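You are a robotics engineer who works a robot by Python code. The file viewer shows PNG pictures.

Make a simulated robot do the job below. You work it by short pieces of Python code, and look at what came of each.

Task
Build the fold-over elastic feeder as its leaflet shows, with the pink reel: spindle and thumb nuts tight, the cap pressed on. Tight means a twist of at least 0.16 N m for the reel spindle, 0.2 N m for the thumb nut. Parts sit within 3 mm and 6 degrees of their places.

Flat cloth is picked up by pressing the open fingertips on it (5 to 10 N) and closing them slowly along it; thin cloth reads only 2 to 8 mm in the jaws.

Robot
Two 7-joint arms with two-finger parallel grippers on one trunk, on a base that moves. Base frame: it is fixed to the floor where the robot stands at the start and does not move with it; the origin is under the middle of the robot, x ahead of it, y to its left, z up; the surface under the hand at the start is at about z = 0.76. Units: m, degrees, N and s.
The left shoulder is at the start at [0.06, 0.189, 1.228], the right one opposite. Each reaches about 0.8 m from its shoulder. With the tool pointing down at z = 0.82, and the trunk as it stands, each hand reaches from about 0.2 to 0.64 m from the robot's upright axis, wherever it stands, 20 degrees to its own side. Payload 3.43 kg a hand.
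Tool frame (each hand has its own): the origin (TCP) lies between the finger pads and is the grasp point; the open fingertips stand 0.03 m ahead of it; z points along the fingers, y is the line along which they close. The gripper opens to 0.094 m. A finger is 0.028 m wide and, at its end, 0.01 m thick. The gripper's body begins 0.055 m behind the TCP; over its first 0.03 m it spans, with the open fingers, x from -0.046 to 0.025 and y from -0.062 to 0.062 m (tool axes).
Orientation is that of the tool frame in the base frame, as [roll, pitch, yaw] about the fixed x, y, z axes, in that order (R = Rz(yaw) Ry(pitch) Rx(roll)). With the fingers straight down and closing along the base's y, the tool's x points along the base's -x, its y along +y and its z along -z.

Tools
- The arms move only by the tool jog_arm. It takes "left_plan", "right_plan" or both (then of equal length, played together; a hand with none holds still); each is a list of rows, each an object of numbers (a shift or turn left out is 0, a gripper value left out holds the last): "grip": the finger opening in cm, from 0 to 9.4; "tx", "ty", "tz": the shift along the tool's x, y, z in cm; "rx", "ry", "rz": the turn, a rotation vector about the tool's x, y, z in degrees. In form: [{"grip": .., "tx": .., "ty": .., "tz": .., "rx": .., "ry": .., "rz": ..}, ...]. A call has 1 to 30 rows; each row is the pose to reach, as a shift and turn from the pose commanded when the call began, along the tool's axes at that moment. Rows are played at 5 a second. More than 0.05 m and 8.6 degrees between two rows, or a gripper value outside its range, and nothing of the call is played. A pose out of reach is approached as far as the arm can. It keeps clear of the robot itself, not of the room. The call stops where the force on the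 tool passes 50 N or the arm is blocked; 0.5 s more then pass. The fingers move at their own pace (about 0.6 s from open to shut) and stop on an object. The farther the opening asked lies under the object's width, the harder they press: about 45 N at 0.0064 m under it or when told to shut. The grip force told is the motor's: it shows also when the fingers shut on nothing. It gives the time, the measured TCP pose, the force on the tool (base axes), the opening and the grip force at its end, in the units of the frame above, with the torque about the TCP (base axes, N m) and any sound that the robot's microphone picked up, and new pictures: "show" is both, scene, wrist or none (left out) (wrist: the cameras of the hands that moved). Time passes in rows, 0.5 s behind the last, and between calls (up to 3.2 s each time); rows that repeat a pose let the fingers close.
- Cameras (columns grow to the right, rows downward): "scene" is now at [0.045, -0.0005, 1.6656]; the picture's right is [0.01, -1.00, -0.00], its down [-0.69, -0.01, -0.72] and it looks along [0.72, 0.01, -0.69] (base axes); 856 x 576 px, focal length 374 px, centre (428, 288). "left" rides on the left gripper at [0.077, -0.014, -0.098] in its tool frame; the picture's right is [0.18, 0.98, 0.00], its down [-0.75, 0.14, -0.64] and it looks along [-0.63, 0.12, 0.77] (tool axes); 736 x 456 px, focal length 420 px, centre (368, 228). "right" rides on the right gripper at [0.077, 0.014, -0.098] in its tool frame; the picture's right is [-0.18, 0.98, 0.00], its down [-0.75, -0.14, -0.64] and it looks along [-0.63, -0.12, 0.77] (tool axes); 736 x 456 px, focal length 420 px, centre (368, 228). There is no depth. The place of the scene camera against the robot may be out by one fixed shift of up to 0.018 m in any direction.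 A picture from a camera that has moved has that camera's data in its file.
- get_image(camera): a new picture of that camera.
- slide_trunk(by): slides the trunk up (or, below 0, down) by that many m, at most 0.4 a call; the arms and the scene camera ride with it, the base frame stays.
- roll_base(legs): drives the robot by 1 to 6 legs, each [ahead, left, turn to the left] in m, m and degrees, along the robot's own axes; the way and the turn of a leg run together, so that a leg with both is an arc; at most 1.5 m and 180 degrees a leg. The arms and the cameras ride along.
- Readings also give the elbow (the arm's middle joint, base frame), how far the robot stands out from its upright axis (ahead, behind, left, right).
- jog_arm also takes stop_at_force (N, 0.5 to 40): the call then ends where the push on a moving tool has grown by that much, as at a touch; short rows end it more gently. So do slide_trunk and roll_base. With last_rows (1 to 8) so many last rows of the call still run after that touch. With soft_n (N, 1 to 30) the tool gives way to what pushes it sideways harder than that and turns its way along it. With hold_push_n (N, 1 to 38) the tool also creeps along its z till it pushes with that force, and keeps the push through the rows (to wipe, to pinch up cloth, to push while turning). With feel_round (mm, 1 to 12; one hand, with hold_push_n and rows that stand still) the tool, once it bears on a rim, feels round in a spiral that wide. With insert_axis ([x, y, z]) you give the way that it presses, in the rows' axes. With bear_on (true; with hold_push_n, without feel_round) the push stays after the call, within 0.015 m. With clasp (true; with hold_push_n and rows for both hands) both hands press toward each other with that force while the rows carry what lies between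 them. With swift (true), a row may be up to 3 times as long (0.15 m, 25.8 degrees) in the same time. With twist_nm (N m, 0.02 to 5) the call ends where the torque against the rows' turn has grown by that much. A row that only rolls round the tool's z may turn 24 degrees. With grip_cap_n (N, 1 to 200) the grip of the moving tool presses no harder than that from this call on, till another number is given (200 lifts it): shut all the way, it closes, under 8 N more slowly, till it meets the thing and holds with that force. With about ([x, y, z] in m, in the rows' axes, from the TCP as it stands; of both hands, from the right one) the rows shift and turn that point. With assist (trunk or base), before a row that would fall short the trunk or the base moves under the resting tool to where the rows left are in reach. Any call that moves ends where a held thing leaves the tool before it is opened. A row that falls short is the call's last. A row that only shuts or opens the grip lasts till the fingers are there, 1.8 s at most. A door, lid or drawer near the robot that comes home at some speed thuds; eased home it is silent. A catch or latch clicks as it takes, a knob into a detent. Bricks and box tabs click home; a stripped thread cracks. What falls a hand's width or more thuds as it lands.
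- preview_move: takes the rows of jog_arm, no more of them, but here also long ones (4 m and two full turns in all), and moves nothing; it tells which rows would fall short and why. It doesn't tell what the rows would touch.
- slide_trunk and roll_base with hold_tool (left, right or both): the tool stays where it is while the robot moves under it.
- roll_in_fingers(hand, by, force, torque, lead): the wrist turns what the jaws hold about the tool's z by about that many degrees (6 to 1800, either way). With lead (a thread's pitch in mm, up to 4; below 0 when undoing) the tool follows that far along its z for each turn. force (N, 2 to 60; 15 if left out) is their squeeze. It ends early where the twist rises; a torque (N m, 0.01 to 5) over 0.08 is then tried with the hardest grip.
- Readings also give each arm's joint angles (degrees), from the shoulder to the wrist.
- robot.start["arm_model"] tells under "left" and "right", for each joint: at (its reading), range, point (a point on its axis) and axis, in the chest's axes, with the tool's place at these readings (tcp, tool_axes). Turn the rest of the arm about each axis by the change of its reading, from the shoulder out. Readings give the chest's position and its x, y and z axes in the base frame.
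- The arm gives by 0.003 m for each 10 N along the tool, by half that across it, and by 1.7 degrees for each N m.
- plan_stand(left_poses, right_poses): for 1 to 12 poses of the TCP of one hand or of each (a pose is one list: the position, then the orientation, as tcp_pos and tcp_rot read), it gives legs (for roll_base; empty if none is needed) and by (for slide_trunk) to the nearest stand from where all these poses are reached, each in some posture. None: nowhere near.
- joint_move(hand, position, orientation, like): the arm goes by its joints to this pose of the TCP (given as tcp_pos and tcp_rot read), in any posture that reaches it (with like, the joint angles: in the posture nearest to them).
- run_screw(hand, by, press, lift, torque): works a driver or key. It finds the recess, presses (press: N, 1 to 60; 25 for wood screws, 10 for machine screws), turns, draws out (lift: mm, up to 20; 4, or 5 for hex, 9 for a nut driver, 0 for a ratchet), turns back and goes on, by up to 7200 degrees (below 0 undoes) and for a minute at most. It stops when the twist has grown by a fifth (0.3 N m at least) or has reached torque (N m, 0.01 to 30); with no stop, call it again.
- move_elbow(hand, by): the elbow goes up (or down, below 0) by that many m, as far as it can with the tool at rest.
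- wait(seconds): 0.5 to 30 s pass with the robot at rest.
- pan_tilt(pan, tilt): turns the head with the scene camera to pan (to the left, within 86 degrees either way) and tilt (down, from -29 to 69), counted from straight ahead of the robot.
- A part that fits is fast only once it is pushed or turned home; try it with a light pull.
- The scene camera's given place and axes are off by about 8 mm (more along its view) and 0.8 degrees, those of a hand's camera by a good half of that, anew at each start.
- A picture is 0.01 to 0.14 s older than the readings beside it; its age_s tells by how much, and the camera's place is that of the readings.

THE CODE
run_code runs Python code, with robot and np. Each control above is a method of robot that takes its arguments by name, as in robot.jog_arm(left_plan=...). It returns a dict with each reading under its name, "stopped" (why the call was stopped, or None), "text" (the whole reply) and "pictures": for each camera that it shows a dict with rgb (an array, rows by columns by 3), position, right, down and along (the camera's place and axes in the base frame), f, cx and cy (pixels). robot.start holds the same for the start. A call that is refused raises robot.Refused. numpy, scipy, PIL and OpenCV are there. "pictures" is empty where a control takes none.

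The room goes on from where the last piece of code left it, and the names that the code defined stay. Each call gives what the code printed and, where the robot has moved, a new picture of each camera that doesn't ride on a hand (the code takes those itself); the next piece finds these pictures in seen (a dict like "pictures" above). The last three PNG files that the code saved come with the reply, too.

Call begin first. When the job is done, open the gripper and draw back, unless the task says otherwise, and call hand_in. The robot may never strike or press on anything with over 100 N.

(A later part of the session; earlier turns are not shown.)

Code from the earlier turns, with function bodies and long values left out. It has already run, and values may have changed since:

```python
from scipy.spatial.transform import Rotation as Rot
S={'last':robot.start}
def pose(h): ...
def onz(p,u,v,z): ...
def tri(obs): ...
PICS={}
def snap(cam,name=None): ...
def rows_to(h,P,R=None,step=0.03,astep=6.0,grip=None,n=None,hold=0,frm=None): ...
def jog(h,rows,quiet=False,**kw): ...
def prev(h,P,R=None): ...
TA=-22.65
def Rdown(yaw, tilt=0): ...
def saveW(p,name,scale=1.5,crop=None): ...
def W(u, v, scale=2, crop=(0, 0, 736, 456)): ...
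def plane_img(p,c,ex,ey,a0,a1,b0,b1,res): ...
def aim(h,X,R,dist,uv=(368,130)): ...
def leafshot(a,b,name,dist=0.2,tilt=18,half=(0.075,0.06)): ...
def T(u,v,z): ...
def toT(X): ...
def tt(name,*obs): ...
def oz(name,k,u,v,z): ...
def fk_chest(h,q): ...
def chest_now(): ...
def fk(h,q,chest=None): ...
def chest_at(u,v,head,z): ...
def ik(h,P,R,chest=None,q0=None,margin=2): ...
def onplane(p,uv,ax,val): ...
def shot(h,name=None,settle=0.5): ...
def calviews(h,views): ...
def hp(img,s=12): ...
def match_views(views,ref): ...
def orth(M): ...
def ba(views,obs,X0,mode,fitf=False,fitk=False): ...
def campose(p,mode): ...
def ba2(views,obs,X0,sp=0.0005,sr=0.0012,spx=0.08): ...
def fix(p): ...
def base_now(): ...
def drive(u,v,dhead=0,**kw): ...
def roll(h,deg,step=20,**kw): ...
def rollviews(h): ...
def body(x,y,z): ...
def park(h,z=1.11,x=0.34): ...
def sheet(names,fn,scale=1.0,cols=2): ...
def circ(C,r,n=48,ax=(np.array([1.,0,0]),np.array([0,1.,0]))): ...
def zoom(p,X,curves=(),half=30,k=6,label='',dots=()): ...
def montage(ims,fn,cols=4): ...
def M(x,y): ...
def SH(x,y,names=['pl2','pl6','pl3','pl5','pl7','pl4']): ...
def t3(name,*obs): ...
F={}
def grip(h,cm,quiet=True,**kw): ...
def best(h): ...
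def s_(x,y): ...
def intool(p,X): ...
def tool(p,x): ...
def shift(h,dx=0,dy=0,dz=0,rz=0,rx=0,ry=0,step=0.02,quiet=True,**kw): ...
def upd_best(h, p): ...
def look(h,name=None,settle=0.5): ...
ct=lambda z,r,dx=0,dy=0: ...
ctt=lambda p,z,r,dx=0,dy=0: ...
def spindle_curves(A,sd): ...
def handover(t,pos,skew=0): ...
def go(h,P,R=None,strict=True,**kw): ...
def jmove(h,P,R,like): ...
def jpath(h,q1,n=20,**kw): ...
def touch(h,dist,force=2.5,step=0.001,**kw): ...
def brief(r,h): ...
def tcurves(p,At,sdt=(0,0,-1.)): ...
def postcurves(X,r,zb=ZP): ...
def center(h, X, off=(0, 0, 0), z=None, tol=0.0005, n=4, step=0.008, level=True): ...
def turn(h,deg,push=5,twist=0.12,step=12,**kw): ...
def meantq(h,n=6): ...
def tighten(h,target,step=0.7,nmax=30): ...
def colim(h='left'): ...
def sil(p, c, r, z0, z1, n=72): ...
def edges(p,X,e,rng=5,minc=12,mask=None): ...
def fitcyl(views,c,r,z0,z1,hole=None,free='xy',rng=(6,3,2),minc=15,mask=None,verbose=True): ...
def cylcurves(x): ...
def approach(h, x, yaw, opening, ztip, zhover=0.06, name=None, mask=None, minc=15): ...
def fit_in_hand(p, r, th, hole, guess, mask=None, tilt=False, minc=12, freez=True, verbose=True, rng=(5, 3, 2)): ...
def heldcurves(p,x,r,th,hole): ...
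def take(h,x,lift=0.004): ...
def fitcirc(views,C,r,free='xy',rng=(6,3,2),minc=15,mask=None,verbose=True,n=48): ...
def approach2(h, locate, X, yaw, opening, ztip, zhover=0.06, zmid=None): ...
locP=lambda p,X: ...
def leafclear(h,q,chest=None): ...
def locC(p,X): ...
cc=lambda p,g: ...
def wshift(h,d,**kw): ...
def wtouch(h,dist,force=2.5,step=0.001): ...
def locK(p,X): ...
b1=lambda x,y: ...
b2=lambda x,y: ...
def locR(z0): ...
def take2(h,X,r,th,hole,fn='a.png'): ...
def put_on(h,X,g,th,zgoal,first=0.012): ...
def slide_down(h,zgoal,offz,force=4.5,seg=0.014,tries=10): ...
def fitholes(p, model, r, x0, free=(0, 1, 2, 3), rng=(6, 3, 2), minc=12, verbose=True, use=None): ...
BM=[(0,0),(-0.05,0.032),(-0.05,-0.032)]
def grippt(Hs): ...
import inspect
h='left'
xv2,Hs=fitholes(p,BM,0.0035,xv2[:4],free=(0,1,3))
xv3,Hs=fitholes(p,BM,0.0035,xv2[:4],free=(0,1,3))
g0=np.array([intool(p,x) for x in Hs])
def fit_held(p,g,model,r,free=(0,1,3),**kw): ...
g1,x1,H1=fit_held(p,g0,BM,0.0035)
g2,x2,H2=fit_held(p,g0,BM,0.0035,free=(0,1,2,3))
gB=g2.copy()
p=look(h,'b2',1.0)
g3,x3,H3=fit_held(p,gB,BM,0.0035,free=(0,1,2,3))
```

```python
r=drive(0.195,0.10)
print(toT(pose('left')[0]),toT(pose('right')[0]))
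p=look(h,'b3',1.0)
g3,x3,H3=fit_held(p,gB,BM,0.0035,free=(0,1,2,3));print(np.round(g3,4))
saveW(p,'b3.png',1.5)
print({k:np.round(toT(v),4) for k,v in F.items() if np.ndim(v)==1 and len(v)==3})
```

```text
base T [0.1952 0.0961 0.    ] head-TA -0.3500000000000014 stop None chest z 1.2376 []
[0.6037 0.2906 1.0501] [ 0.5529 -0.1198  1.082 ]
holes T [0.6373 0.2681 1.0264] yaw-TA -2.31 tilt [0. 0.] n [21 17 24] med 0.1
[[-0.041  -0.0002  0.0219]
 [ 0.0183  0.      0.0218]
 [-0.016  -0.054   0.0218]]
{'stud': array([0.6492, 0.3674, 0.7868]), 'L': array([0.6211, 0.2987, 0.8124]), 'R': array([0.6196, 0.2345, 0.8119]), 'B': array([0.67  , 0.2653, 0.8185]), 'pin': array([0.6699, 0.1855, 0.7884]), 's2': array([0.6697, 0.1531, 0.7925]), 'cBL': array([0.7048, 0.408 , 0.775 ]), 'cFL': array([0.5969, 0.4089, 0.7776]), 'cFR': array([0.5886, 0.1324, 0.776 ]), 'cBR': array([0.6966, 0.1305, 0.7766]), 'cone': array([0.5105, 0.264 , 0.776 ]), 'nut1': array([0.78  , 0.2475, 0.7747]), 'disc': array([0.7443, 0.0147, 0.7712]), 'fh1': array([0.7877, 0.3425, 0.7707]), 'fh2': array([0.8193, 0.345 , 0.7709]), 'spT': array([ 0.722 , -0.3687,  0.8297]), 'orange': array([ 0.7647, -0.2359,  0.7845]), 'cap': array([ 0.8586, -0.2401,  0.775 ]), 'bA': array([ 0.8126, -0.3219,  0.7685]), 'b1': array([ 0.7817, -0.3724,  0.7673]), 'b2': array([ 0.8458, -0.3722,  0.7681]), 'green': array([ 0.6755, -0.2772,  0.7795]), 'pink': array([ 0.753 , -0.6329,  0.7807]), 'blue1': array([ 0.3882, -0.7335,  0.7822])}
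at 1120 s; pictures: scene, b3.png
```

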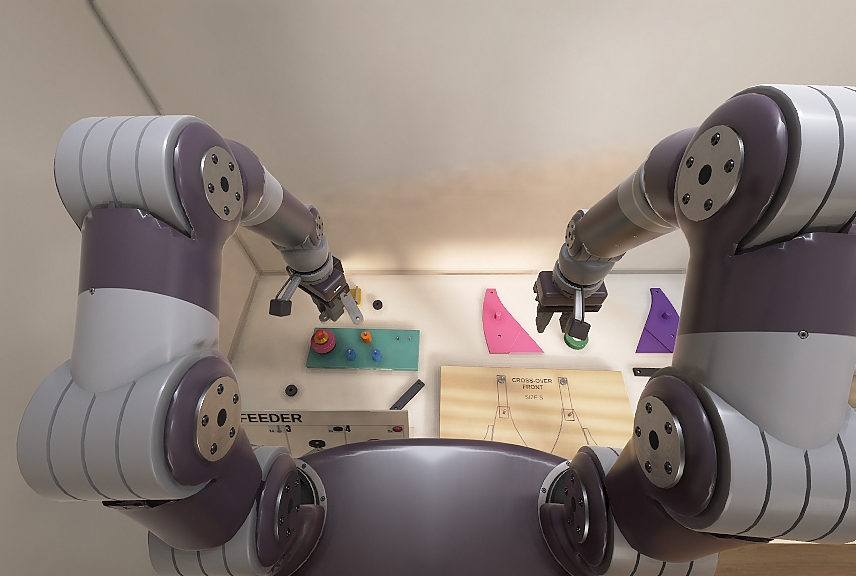

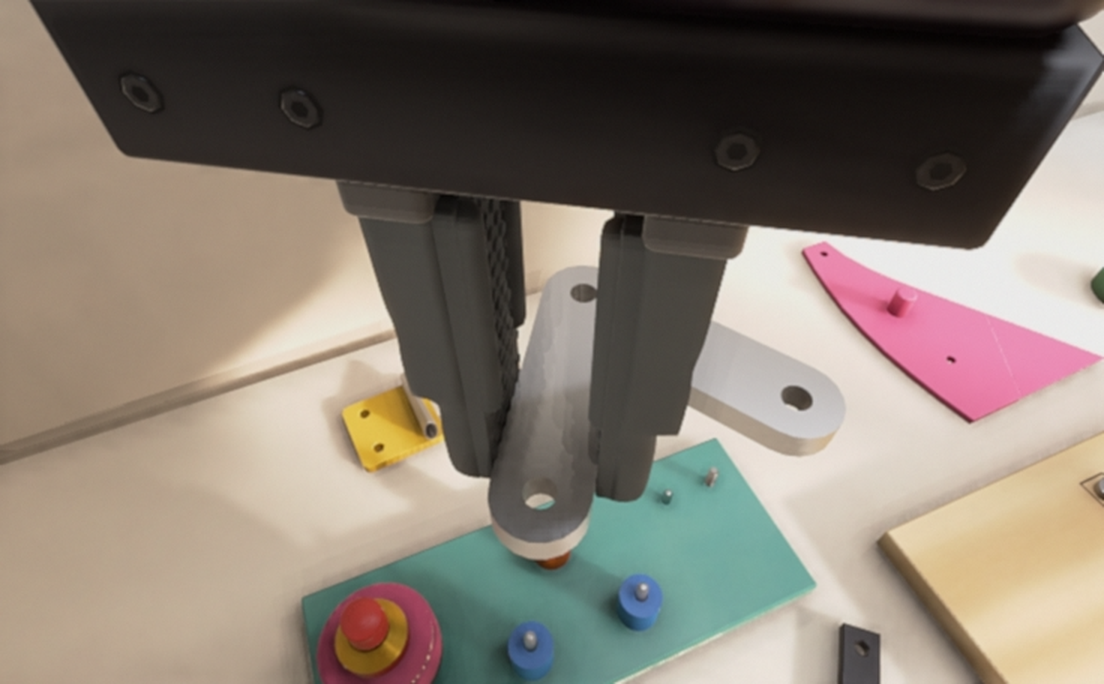

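```python
PB=T(0.6703,0.2644,0.8185);PL=T(0.6207,0.2986,0.813);PR=T(0.6195,0.2348,0.813)
posts=np.array([PB,PL,PR])
def rigid2(A,B):
    # rotation (deg about z) and shift taking points A to B (xy)
    a=A[:,:2]-A[:,:2].mean(0);b=B[:,:2]-B[:,:2].mean(0)
    th=np.arctan2((a[:,0]*b[:,1]-a[:,1]*b[:,0]).sum(),(a*b).sum())
    return th,B[:,:2].mean(0)-A[:,:2].mean(0)
def target_pose(g,posts,R0,z):
    Hw=np.array([R0@x for x in g]);th,d=rigid2(Hw,posts)
    R=Rot.from_euler('z',th).as_matrix()@R0;Hw=np.array([R@x for x in g])
    P=np.r_[(posts-Hw)[:,:2].mean(0),z];print('resid mm',np.round(((Hw+P)-posts)[:,:2]*1000,2).tolist(),'dth',round(np.degrees(th),2))
    return P,R
gB=(g2+g3)/2
Pt,Rt=target_pose(gB,posts,Rdown(TA-34.7),0.89)
print(toT(Pt))
q,e1,e2=ik(h,np.r_[Pt[:2],0.83],Rt);print(q,e1,e2,leafclear(h,q))
go(h,np.r_[Pt[:2],0.99],Rt,step=0.012,quiet=True)
go(h,np.r_[Pt[:2],0.90],Rt,step=0.012)
p=look(h,'b4',1.0)
saveW(p,'b4.png',1.5)
montage([zoom(p,X,postcurves(X,0.003,0.8008),half=30,k=6) for X in posts],'m.png')
```

```text
resid mm [[0.06, 0.52], [0.37, -0.33], [-0.42, -0.19]] dth 0.56
[0.6363 0.2882 0.89  ]
[  0.1963  54.4389  37.6172  74.3354  -0.2184  13.6018 -34.    ] 5.5035886564214854e-05 6.419283750712925e-06 [0.261 0.274 0.201 0.216]
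l t 1123.4 T [0.6366, 0.2866, 0.8987] rot [-179.9, 0.0, 123.0] F [0.1, -0.2, -0.6] Tq [0.01, 0.01, -0.02] w 0.0213 gf 44.5 j7 -34.8
at 1124 s; pictures: scene, b4.png, m.png
```

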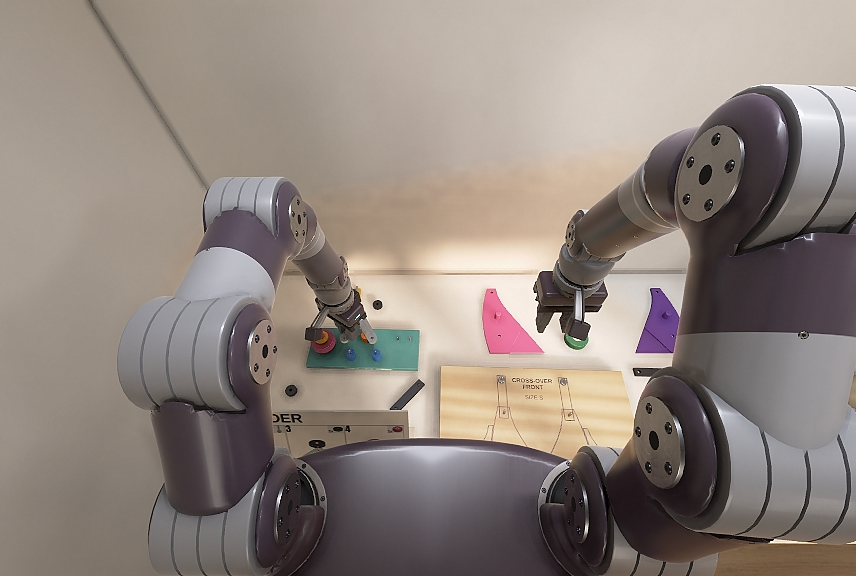

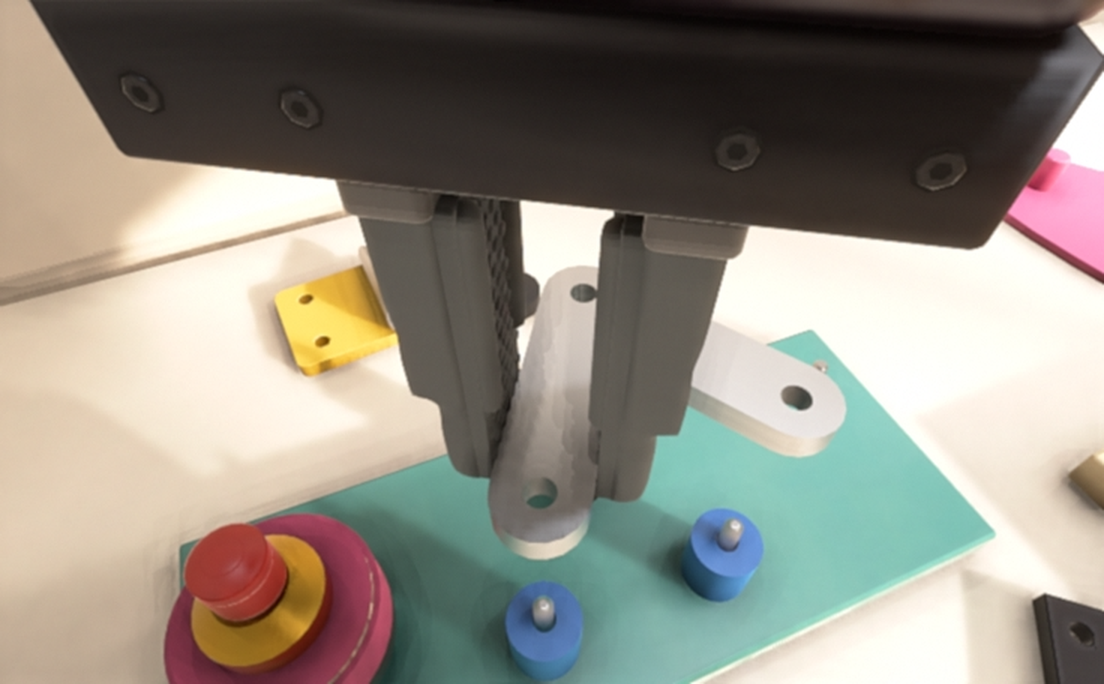

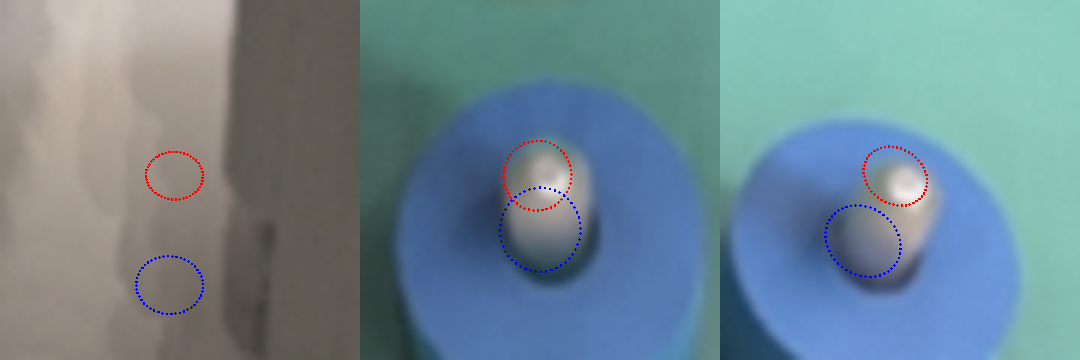

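```python
pa=p
shift(h,dx=-0.045,dy=0.0,dz=0.02,step=0.012)
pb=look(h,'b5',1.0)
saveW(pb,'b5.png',1.5)
fits={}
for nm,X,vs in (('L',PL,[pa]),('R',PR,[pa]),('L2',PL,[pb]),('R2',PR,[pb]),('B',PB,[pb])):
    fits[nm]=fitcirc(vs,np.r_[X[:2],0.8008],0.011,free='xyr')
montage([zoom(pb,X,postcurves(X,0.003,0.8008)+[circ(fits[n][:3],fits[n][3])],half=36,k=6) for X,n in zip(posts,('B','L2','R2'))],'m.png')
```

```text
circ T [0.6199 0.298  0.8008] r 0.0115 n 41 med 0.1
circ T [0.6183 0.2345 0.8008] r 0.0115 n 45 med 0.07
numpy/_core/fromnumeric.py:3860: RuntimeWarning: Mean of empty slice.
  return _methods._mean(a, axis=axis, dtype=dtype,
numpy/_core/_methods.py:144: RuntimeWarning: invalid value encountered in scalar divide
  ret = ret.dtype.type(ret / rcount)
circ T [0.6207 0.2986 0.8008] r 0.011 n 0 med nan
circ T [0.62   0.2346 0.8008] r 0.0114 n 24 med 0.06
circ T [0.671  0.2646 0.8008] r 0.0117 n 29 med 0.15
at 1127 s; pictures: scene, b5.png, m.png
```

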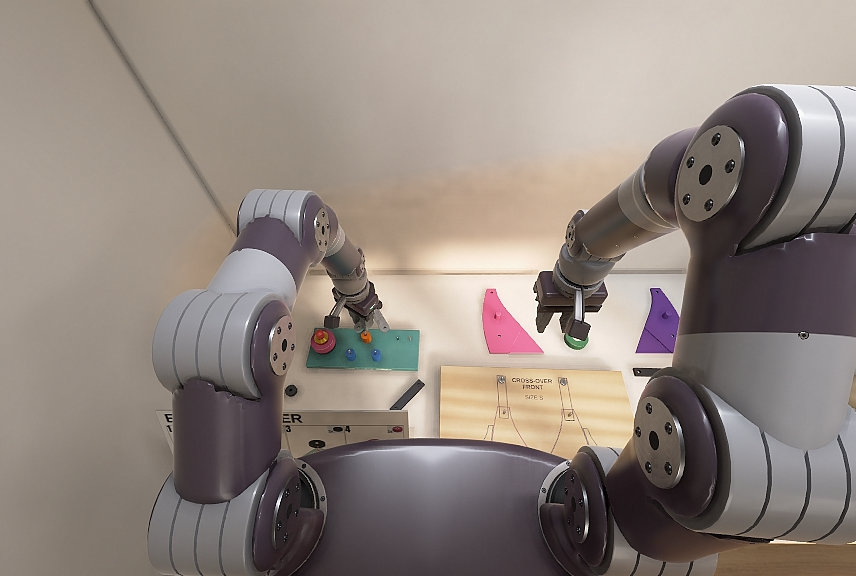

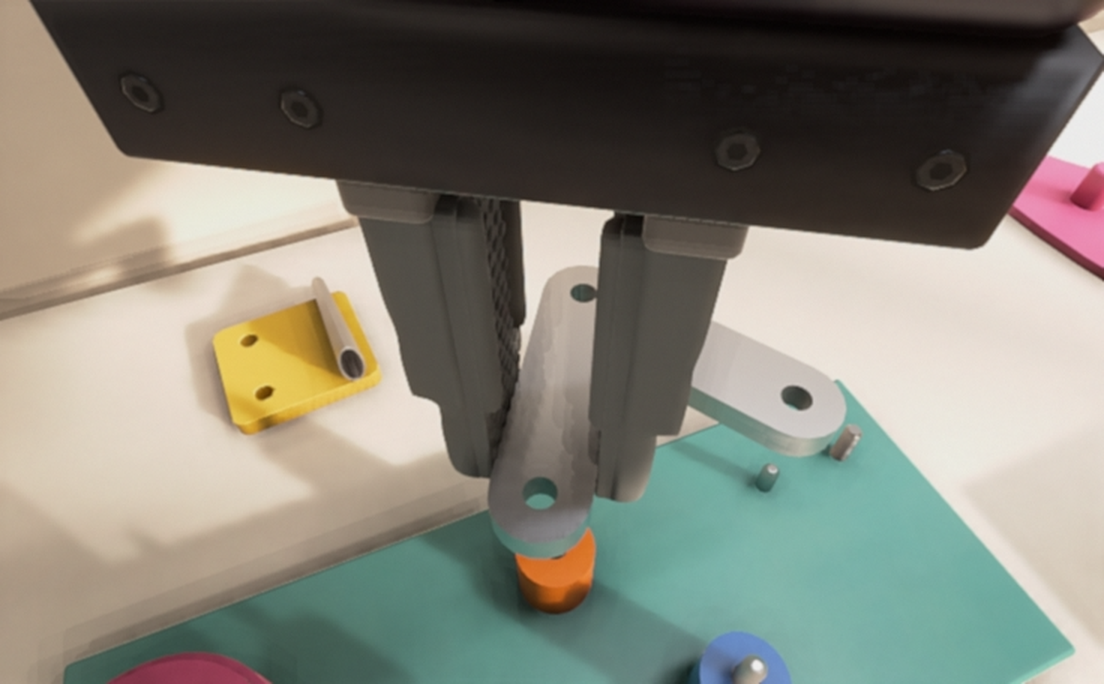

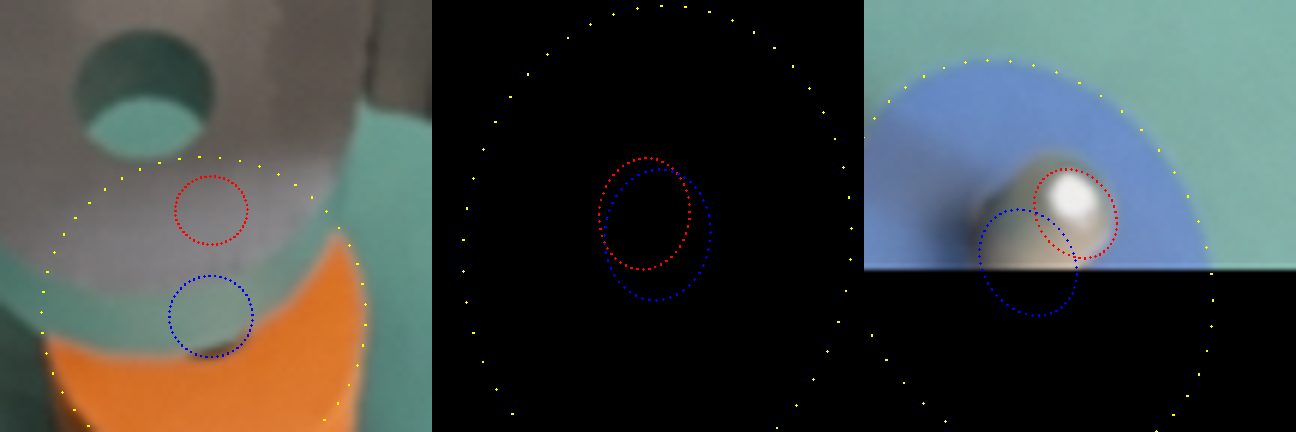

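```python
def posts_from(p,L0,R0,verbose=False):
    a=fitcirc([p],np.r_[L0[:2],0.8008],0.0115,free='xy',verbose=verbose,rng=(5,2,2));b=fitcirc([p],np.r_[R0[:2],0.8008],0.0115,free='xy',verbose=verbose,rng=(5,2,2))
    m=(a[:3]+b[:3])/2;d=(a[:3]-b[:3]);L=np.linalg.norm(d);d/=L;f=np.array([d[1],-d[0],0])
    return np.array([m+0.05*f,m+0.032*d,m-0.032*d]),L,a,b
PP=np.array([T(0.6696,0.2648,0.8008),T(0.6203,0.2983,0.8008),T(0.6188,0.2345,0.8008)])
Pt,Rt=target_pose(gB,PP,Rdown(TA-34.7),0.87)
go(h,np.r_[Pt[:2],0.89],Rt,step=0.012,quiet=True)
go(h,np.r_[Pt[:2],0.866],Rt,step=0.006)
def berr(name=None):
    global PP
    p=look(h,name,0.6);PP,L,a,b=posts_from(p,PP[1],PP[2],True)
    Hw=np.array([tool(p,x+[0,0,0.008]) for x in gB]);th,d=rigid2(Hw,PP)
    print('z',round(p['P'][2],4),'sep',round(L,4),'err T mm',np.round(toT(np.r_[d,0])[:2]*1000,2),'dth',round(np.degrees(th),2),'tilt',np.round(p['R'][2,:2]*57.3,2),'bottoms',np.round(Hw[:,2],4),'B',np.round(toT(PP[0]),4),S['last'][h+'_mean force'])
    return p,th,d,Hw,a,b
p,th,d,Hw,a,b=berr('b6')
saveW(p,'b6.png',1.5)
montage([zoom(p,x[:3],[circ(x[:3],x[3]),circ(x[:3],0.003),circ(x[:3]+[0,0,0.009],0.003)],half=40,k=6) for x in (a,b)],'m.png')
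```

```text
resid mm [[0.02, 0.16], [0.14, -0.05], [-0.16, -0.11]] dth 0.77
l t 1129.6 T [0.6372, 0.2869, 0.866] rot [179.8, 0.2, 123.6] F [1.2, 0.1, -1.0] Tq [-0.02, 0.01, 0.04] w 0.0213 gf 44.6 j7 -34.3  
circ T [0.6213 0.2977 0.8008] r 0.0115 n 27 med 0.07
circ T [0.6197 0.2337 0.8008] r 0.0115 n 45 med 0.11
z 0.8659 sep 0.0639 err T mm [-0.73  0.14] dth -0.09 tilt [-0.28  0.19] bottoms [0.8362 0.836  0.836 ] B [0.6704 0.2644 0.8008] [-0.12, 0.03, -0.51]
at 1130 s; pictures: scene, b6.png, m.png
```

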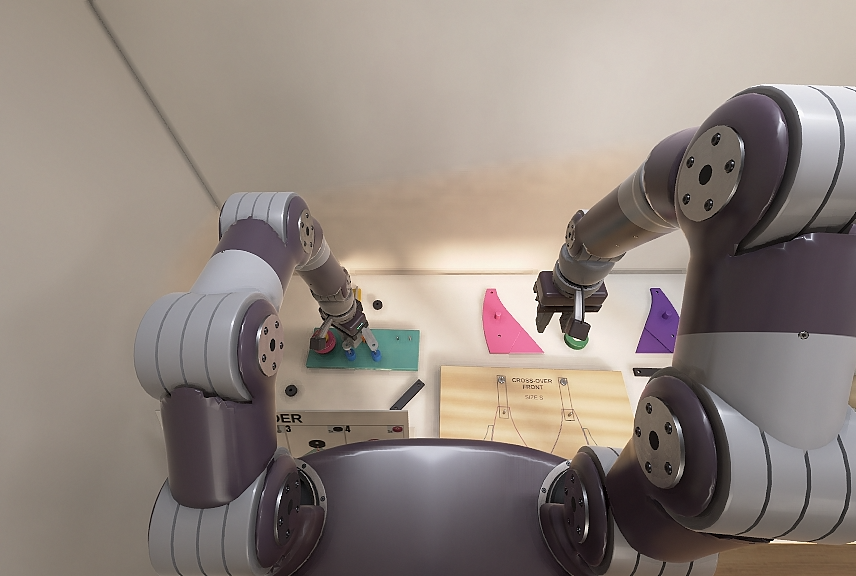

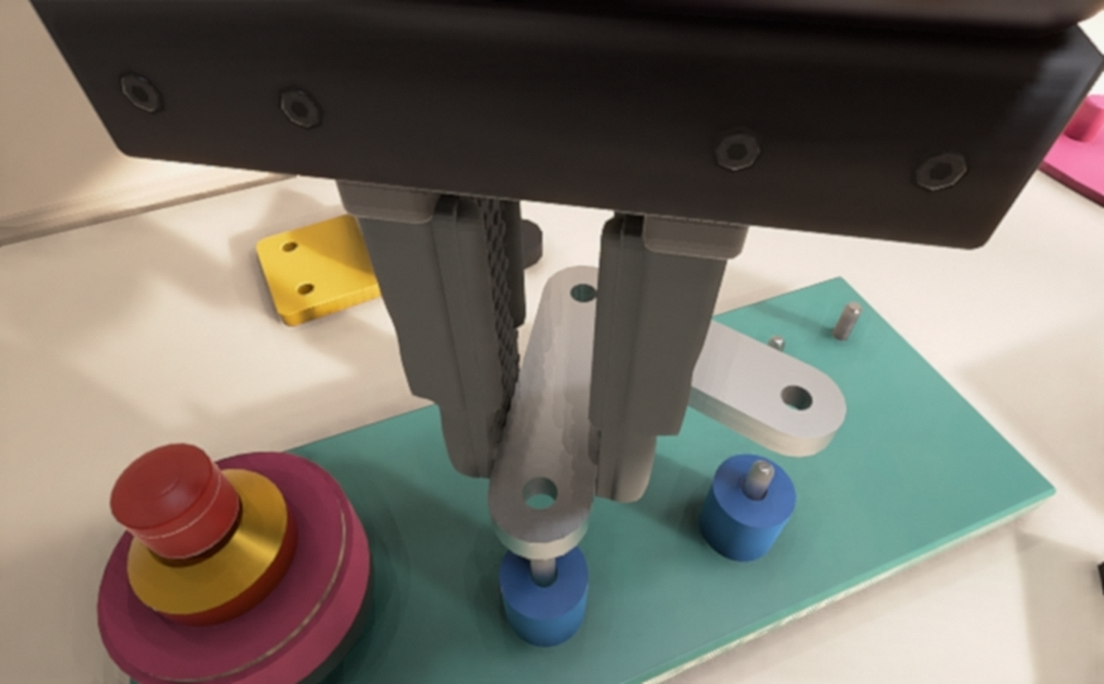

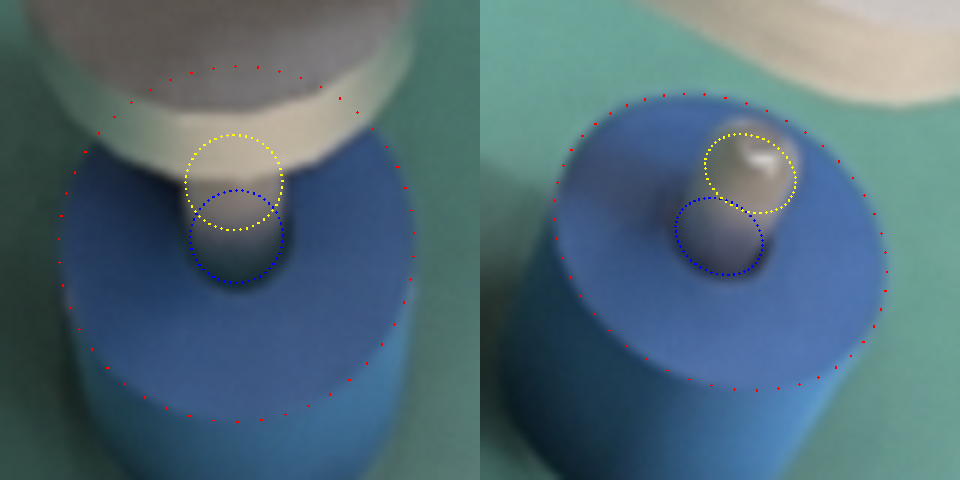

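```python
def bcorr(p,th,d,dz=0,g=0.85,level=True,**kw):
    c=gB.mean(0)+[0,0,0.008]
    rv=p['R'].T@np.array([0,0,th*g]) if abs(np.degrees(th))>0.2 else np.zeros(3)
    if level:
        lv=p['R'].T@np.cross(p['R'][:,2],[0,0,-1.])
        if np.degrees(np.linalg.norm(lv))>0.3: rv=rv+lv*0.7
    dd=p['R'].T@np.r_[d*g,dz]-np.cross(rv,c);rv=np.degrees(rv)
    return shift(h,*dd,rx=rv[0],ry=rv[1],rz=rv[2],step=0.003,**kw)
bcorr(p,th,d,-0.013,stop_at_force=3)
for i in range(4):
    p,th,d,Hw,a,b=berr('b7')
    if np.linalg.norm(d)<0.0003 and abs(np.degrees(th))<0.3: break
    bcorr(p,th,d,0,g=0.7)
saveW(p,'b7.png',1.5)
montage([zoom(p,x[:3],[circ(x[:3],x[3]),circ(x[:3],0.003),circ(x[:3]+[0,0,0.009],0.003)],half=40,k=6) for x in (a,b)],'m.png')
```

```text
circ T [0.62   0.2983 0.8008] r 0.0115 n 15 med 0.15
circ T [0.6184 0.2347 0.8008] r 0.0115 n 33 med 0.33
z 0.8526 sep 0.0637 err T mm [0.43 0.44] dth -0.09 tilt [-0.28  0.27] bottoms [0.8229 0.8227 0.8226] B [0.6692 0.2653 0.8008] [-0.15, -0.2, -0.21]
circ T [0.62   0.2986 0.8008] r 0.0115 n 27 med 0.17
circ T [0.6184 0.2349 0.8008] r 0.0115 n 31 med 0.24
z 0.8528 sep 0.0637 err T mm [-0.36  0.35] dth -0.1 tilt [ 0.23 -0.07] bottoms [0.8227 0.823  0.8229] B [0.6692 0.2655 0.8008] [-0.01, -0.29, -0.61]
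circ T [0.6205 0.2991 0.8008] r 0.0115 n 21 med 0.13
circ T [0.619  0.2352 0.8008] r 0.0115 n 35 med 0.2
z 0.8531 sep 0.0639 err T mm [-0.07 -0.75] dth -0.04 tilt [ 0.17 -0.07] bottoms [0.823  0.8233 0.8232] B [0.6697 0.266  0.8008] [-0.19, 0.21, -0.12]
circ T [0.6207 0.2984 0.8008] r 0.0115 n 21 med 0.25
circ T [0.6191 0.2345 0.8008] r 0.0115 n 32 med 0.15
z 0.8531 sep 0.0639 err T mm [0.04 0.17] dth -0.06 tilt [ 0.18 -0.1 ] bottoms [0.8231 0.8233 0.8233] B [0.6699 0.2652 0.8008] [0.18, 0.05, -0.6]
at 1135 s; pictures: scene, b7.png, m.png
```

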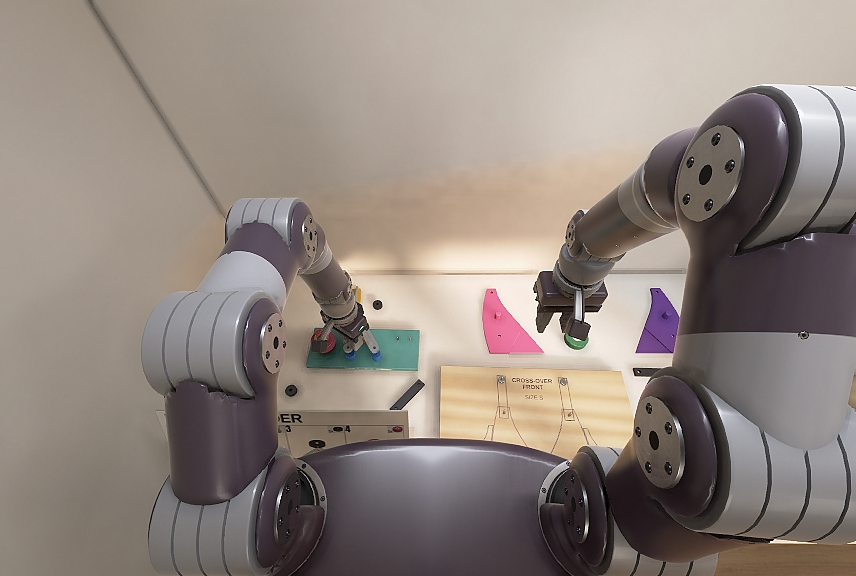

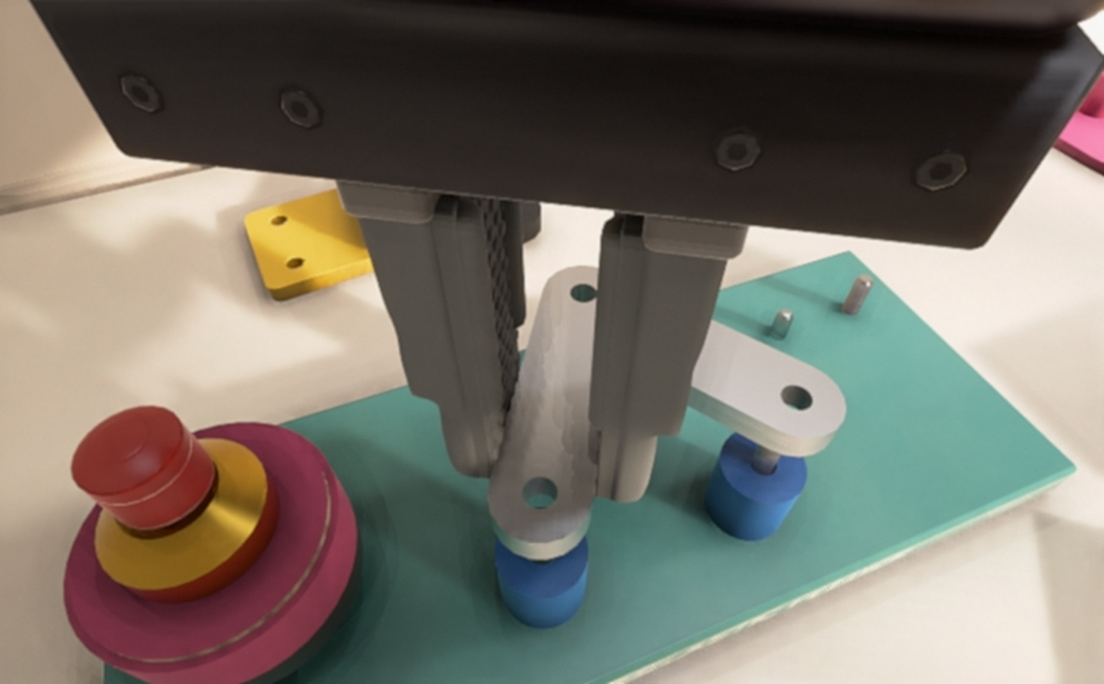

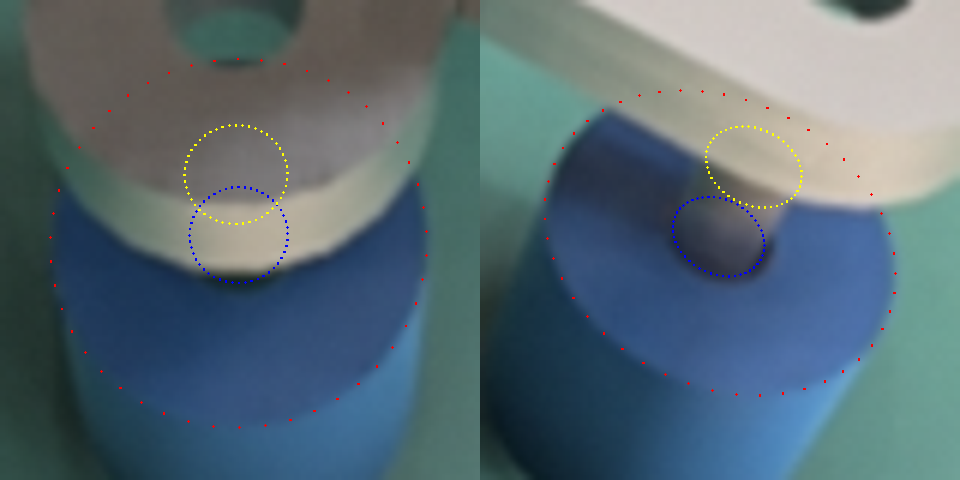

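```python
r=touch(h,0.014,2.5,0.0007)
p=look(h,'b8',0.8)
g4,_,_=fit_held(p,gB,BM,0.0035,free=(0,1,2,3));print(np.round(g4-gB,4))
print('bottom',p['P'][2]-0.0298,S['last'][h+'_mean force'],S['last'][h+'_torque'])
saveW(p,'b8.png',1.5)
```

```text
l t 1139.7 T [0.636, 0.2888, 0.8396] rot [-180.0, -0.2, 123.6] F [0.3, 0.1, -0.7] Tq [0.0, -0.02, 0.01] w 0.0213 gf 45.0 j7 -34.2  
holes T [0.6699 0.2658 0.8172] yaw-TA -1.22 tilt [0. 0.] n [21 24 24] med 0.18
[[-0.0003  0.      0.    ]
 [-0.0003 -0.0001  0.0004]
 [-0.0004 -0.      0.0003]]
bottom 0.8095177611017232 [0.3, 0.26, -0.35] [-0.04, 0.0, -0.03]
at 1140 s; pictures: scene, b8.png
```

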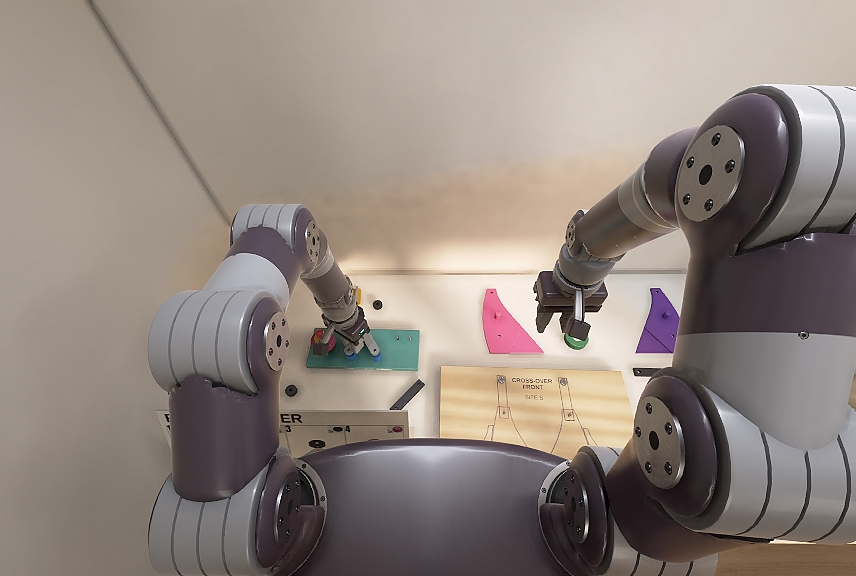

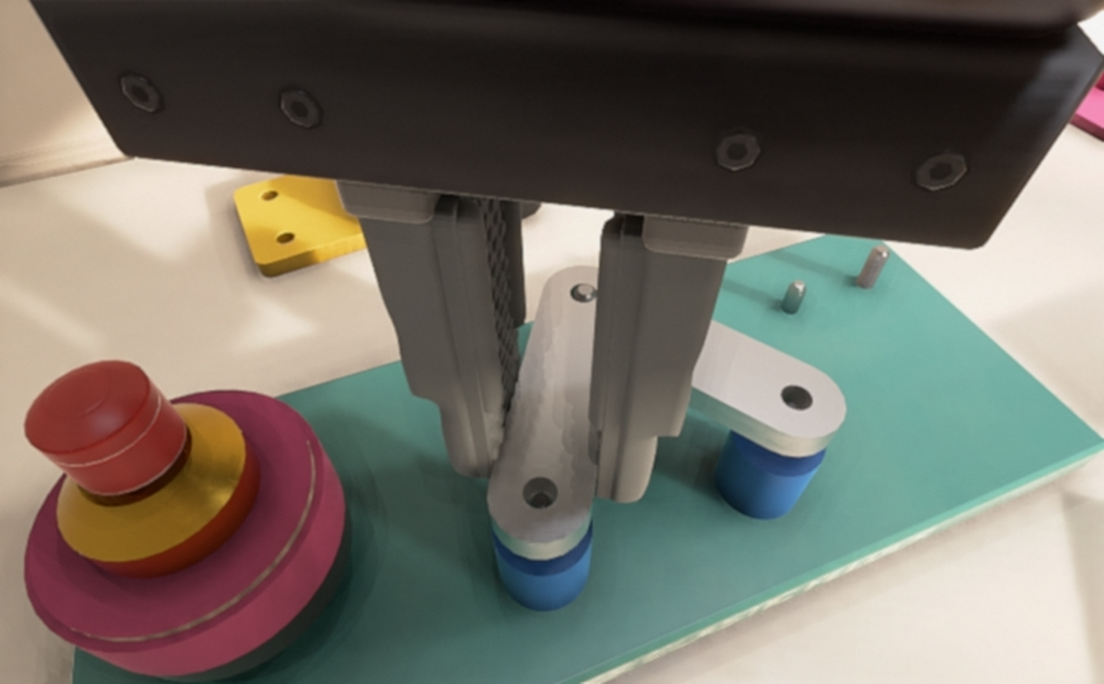

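```python
r=touch(h,0.012,2.5,0.0006)
p=look(h,'b9',0.8)
g4,_,_=fit_held(p,gB,BM,0.0035,free=(0,1,2,3));print(np.round(g4-gB,4))
print('bottom',p['P'][2]-0.0298,S['last'][h+'_mean force'],S['last'][h+'_torque'])
saveW(p,'b9.png',1.5)
```

```text
l t 1144.6 T [0.6363, 0.2872, 0.8294] rot [-179.8, -0.2, 123.6] F [0.6, 0.5, 0.0] Tq [0.0, -0.01, 0.0] w 0.0213 gf 45.4 j7 -34.2 | STOP: stopped in row 18 (left hand): the force on the tool changed by as much as was asked; the commanded pose now l 
holes T [0.6698 0.2661 0.8084] yaw-TA -1.22 tilt [0. 0.] n [19 18 22] med 0.2
[[-0.0001  0.0001 -0.0001]
 [-0.0001 -0.0001  0.0003]
 [-0.0003  0.      0.0001]]
bottom 0.8006494988595851 [0.59, -0.56, -0.15] [-0.04, 0.04, -0.05]
at 1145 s; pictures: scene, b9.png
```

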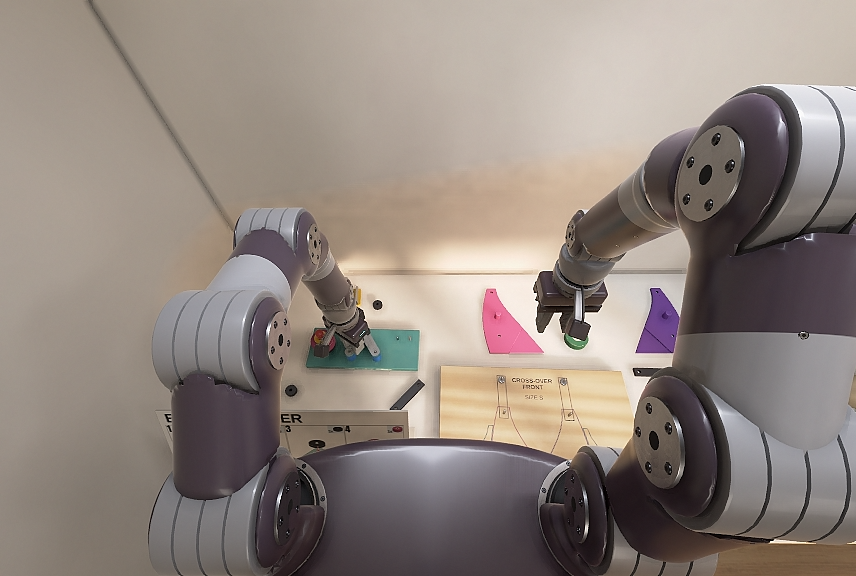

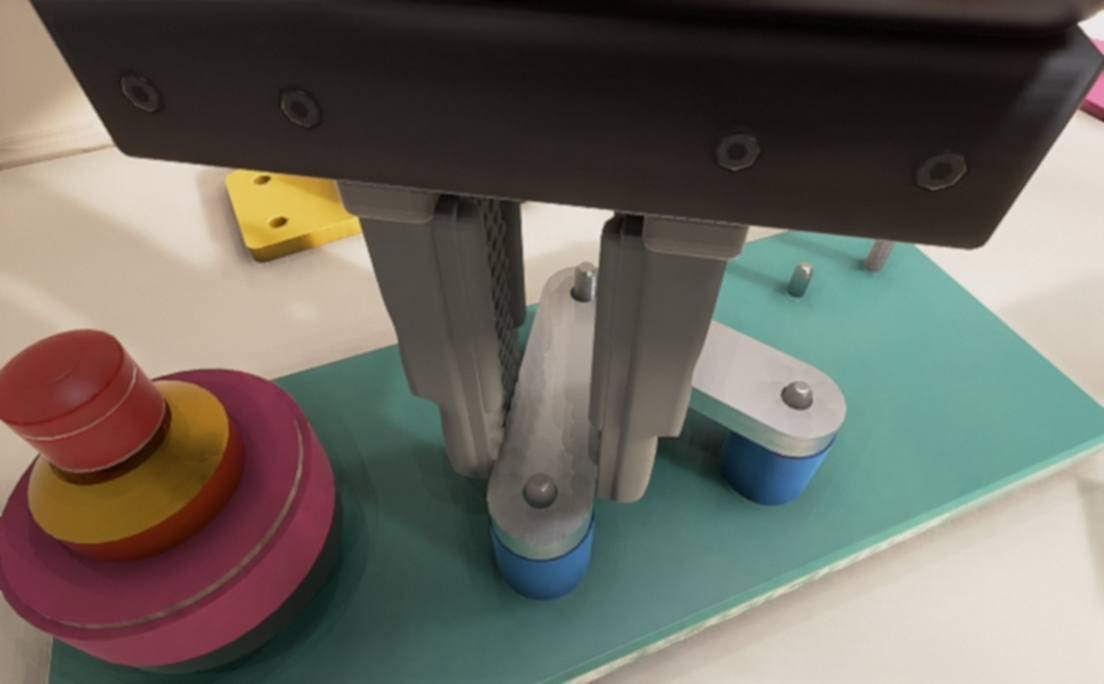

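```python
grip(h,2.8);shift(h,dz=-0.015,step=0.004,stop_at_force=4);shift(h,dz=-0.06,step=0.02)
p=look(h,'b10');saveW(p,'b10.png',1.5)
for nm,(u,v,z,yw) in dict(f1=(0.765,0.335,0.90,TA)).items():
    P=T(u,v,z);q,e1,e2=ik(h,P,Rdown(yw));print(q,e1,leafclear(h,q))
    go(h,P,Rdown(yw),grip=8)
    p=look(h,nm);saveW(p,nm+'.png',1.5)
```

```text
[ 5.4057 66.1102 18.9446 52.4645 -0.0606 42.4592 -5.237 ] 0.00010750470462809435 [0.251 0.26  0.275 0.345]
l t 1150.6 T [0.765, 0.334, 0.9001] rot [180.0, 0.0, 157.5] F [0.0, 0.4, 0.4] Tq [0.02, 0.04, 0.01] w 0.0803 gf 0.1 j7 -5.4
at 1151 s; pictures: scene, b10.png, f1.png
```

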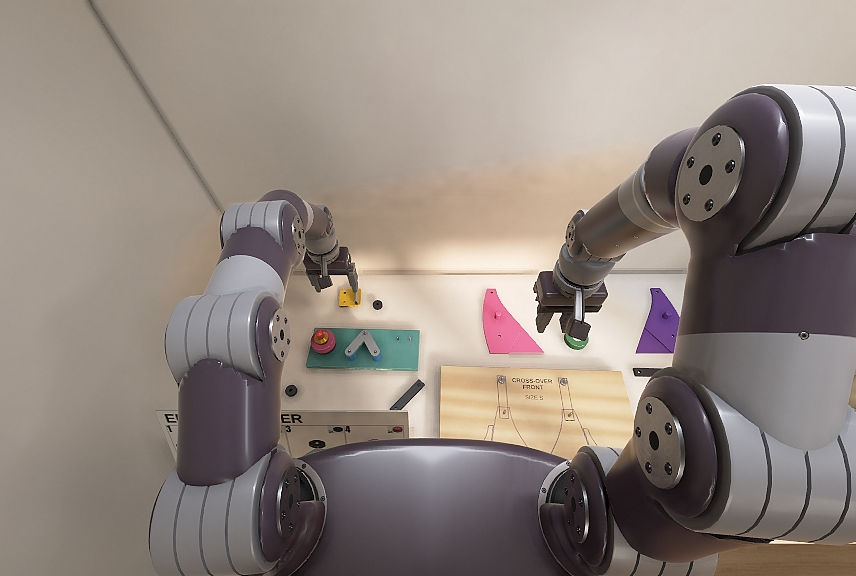

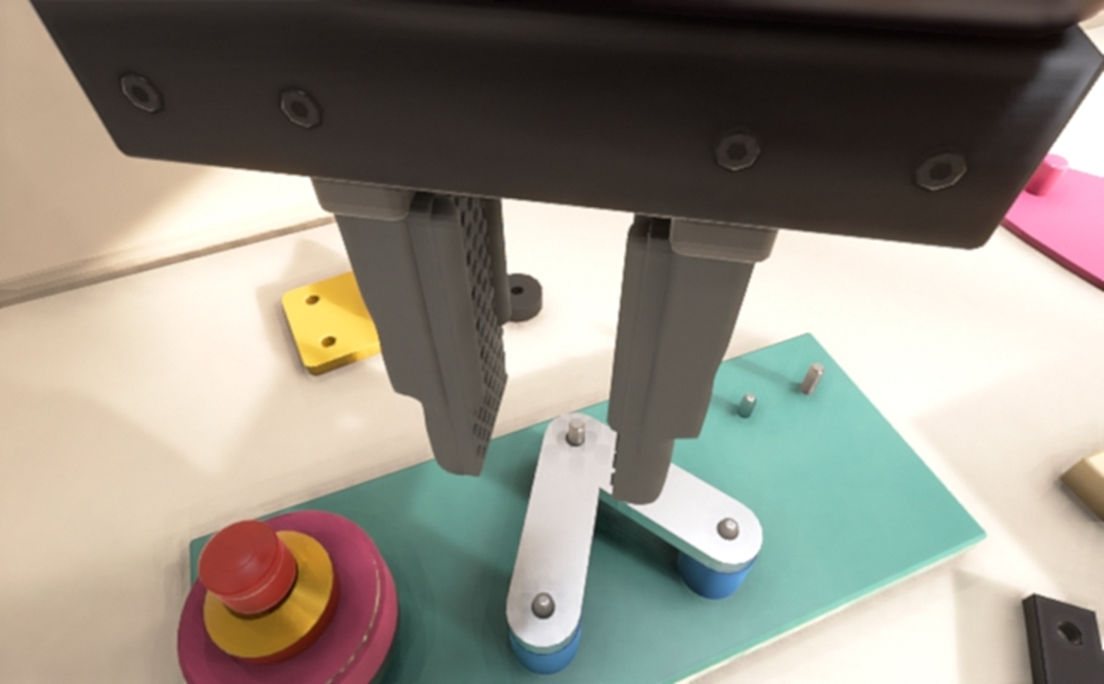

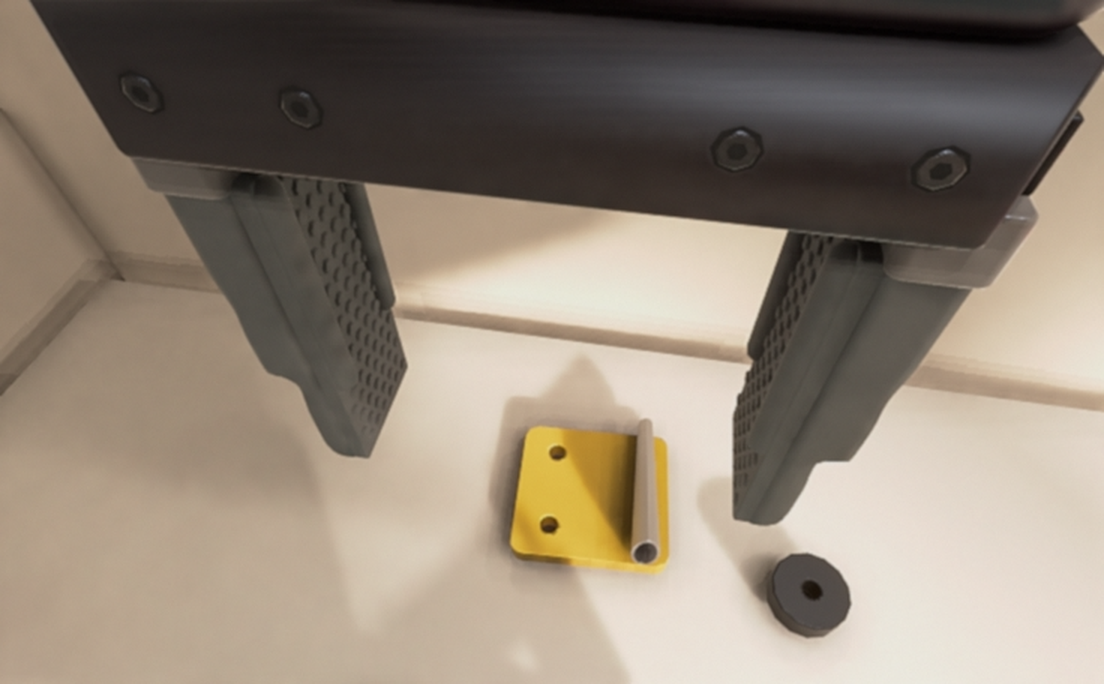

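```python
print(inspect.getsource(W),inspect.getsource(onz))
pf=PICS['f1']
for nm,(x,y) in dict(h1=(549,525),h2=(557,452),eL1=(512,535),eL2=(525,440),eB1=(540,426),eB2=(630,434),eR1=(668,450),eR2=(669,555),eF1=(525,555),eF2=(620,563)).items():
    print(nm,np.round(toT(onz(pf,*W(x,y,1.5),0.7703)),4))
print('nut',np.round(toT(onz(pf,*W(811,590,1.5),0.7723)),4))
FM=[(0,0),(0.032,0)]
X1=onz(pf,*W(549,525,1.5),0.7703);X2=onz(pf,*W(557,452,1.5),0.7703)
xf,Hf=fitholes(pf,FM,0.0035,np.r_[X1,np.arctan2(*(X2-X1)[1::-1])],free=(0,1,3))
xf_,Hf_=fitholes(pf,FM,0.0035,xf[:4],free=(0,1,2,3))
montage([zoom(pf,Hf.mean(0)+T(0,-0.016,0),[circ(x,0.0035) for x in Hf],half=80,k=6)],'m.png')
```

```text
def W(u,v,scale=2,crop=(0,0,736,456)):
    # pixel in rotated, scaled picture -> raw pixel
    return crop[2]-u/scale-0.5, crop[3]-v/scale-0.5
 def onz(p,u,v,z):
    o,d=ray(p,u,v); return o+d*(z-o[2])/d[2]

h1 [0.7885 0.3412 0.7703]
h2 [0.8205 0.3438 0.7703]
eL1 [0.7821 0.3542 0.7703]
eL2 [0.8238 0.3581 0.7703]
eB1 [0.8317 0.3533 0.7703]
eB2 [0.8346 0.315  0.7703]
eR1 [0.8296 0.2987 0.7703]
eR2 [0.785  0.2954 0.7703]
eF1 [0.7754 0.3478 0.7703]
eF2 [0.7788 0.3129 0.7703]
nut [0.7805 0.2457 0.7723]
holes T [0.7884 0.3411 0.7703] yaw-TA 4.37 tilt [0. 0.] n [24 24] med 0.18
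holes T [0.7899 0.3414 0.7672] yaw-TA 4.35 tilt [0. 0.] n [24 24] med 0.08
at 1151 s; pictures: m.png
```

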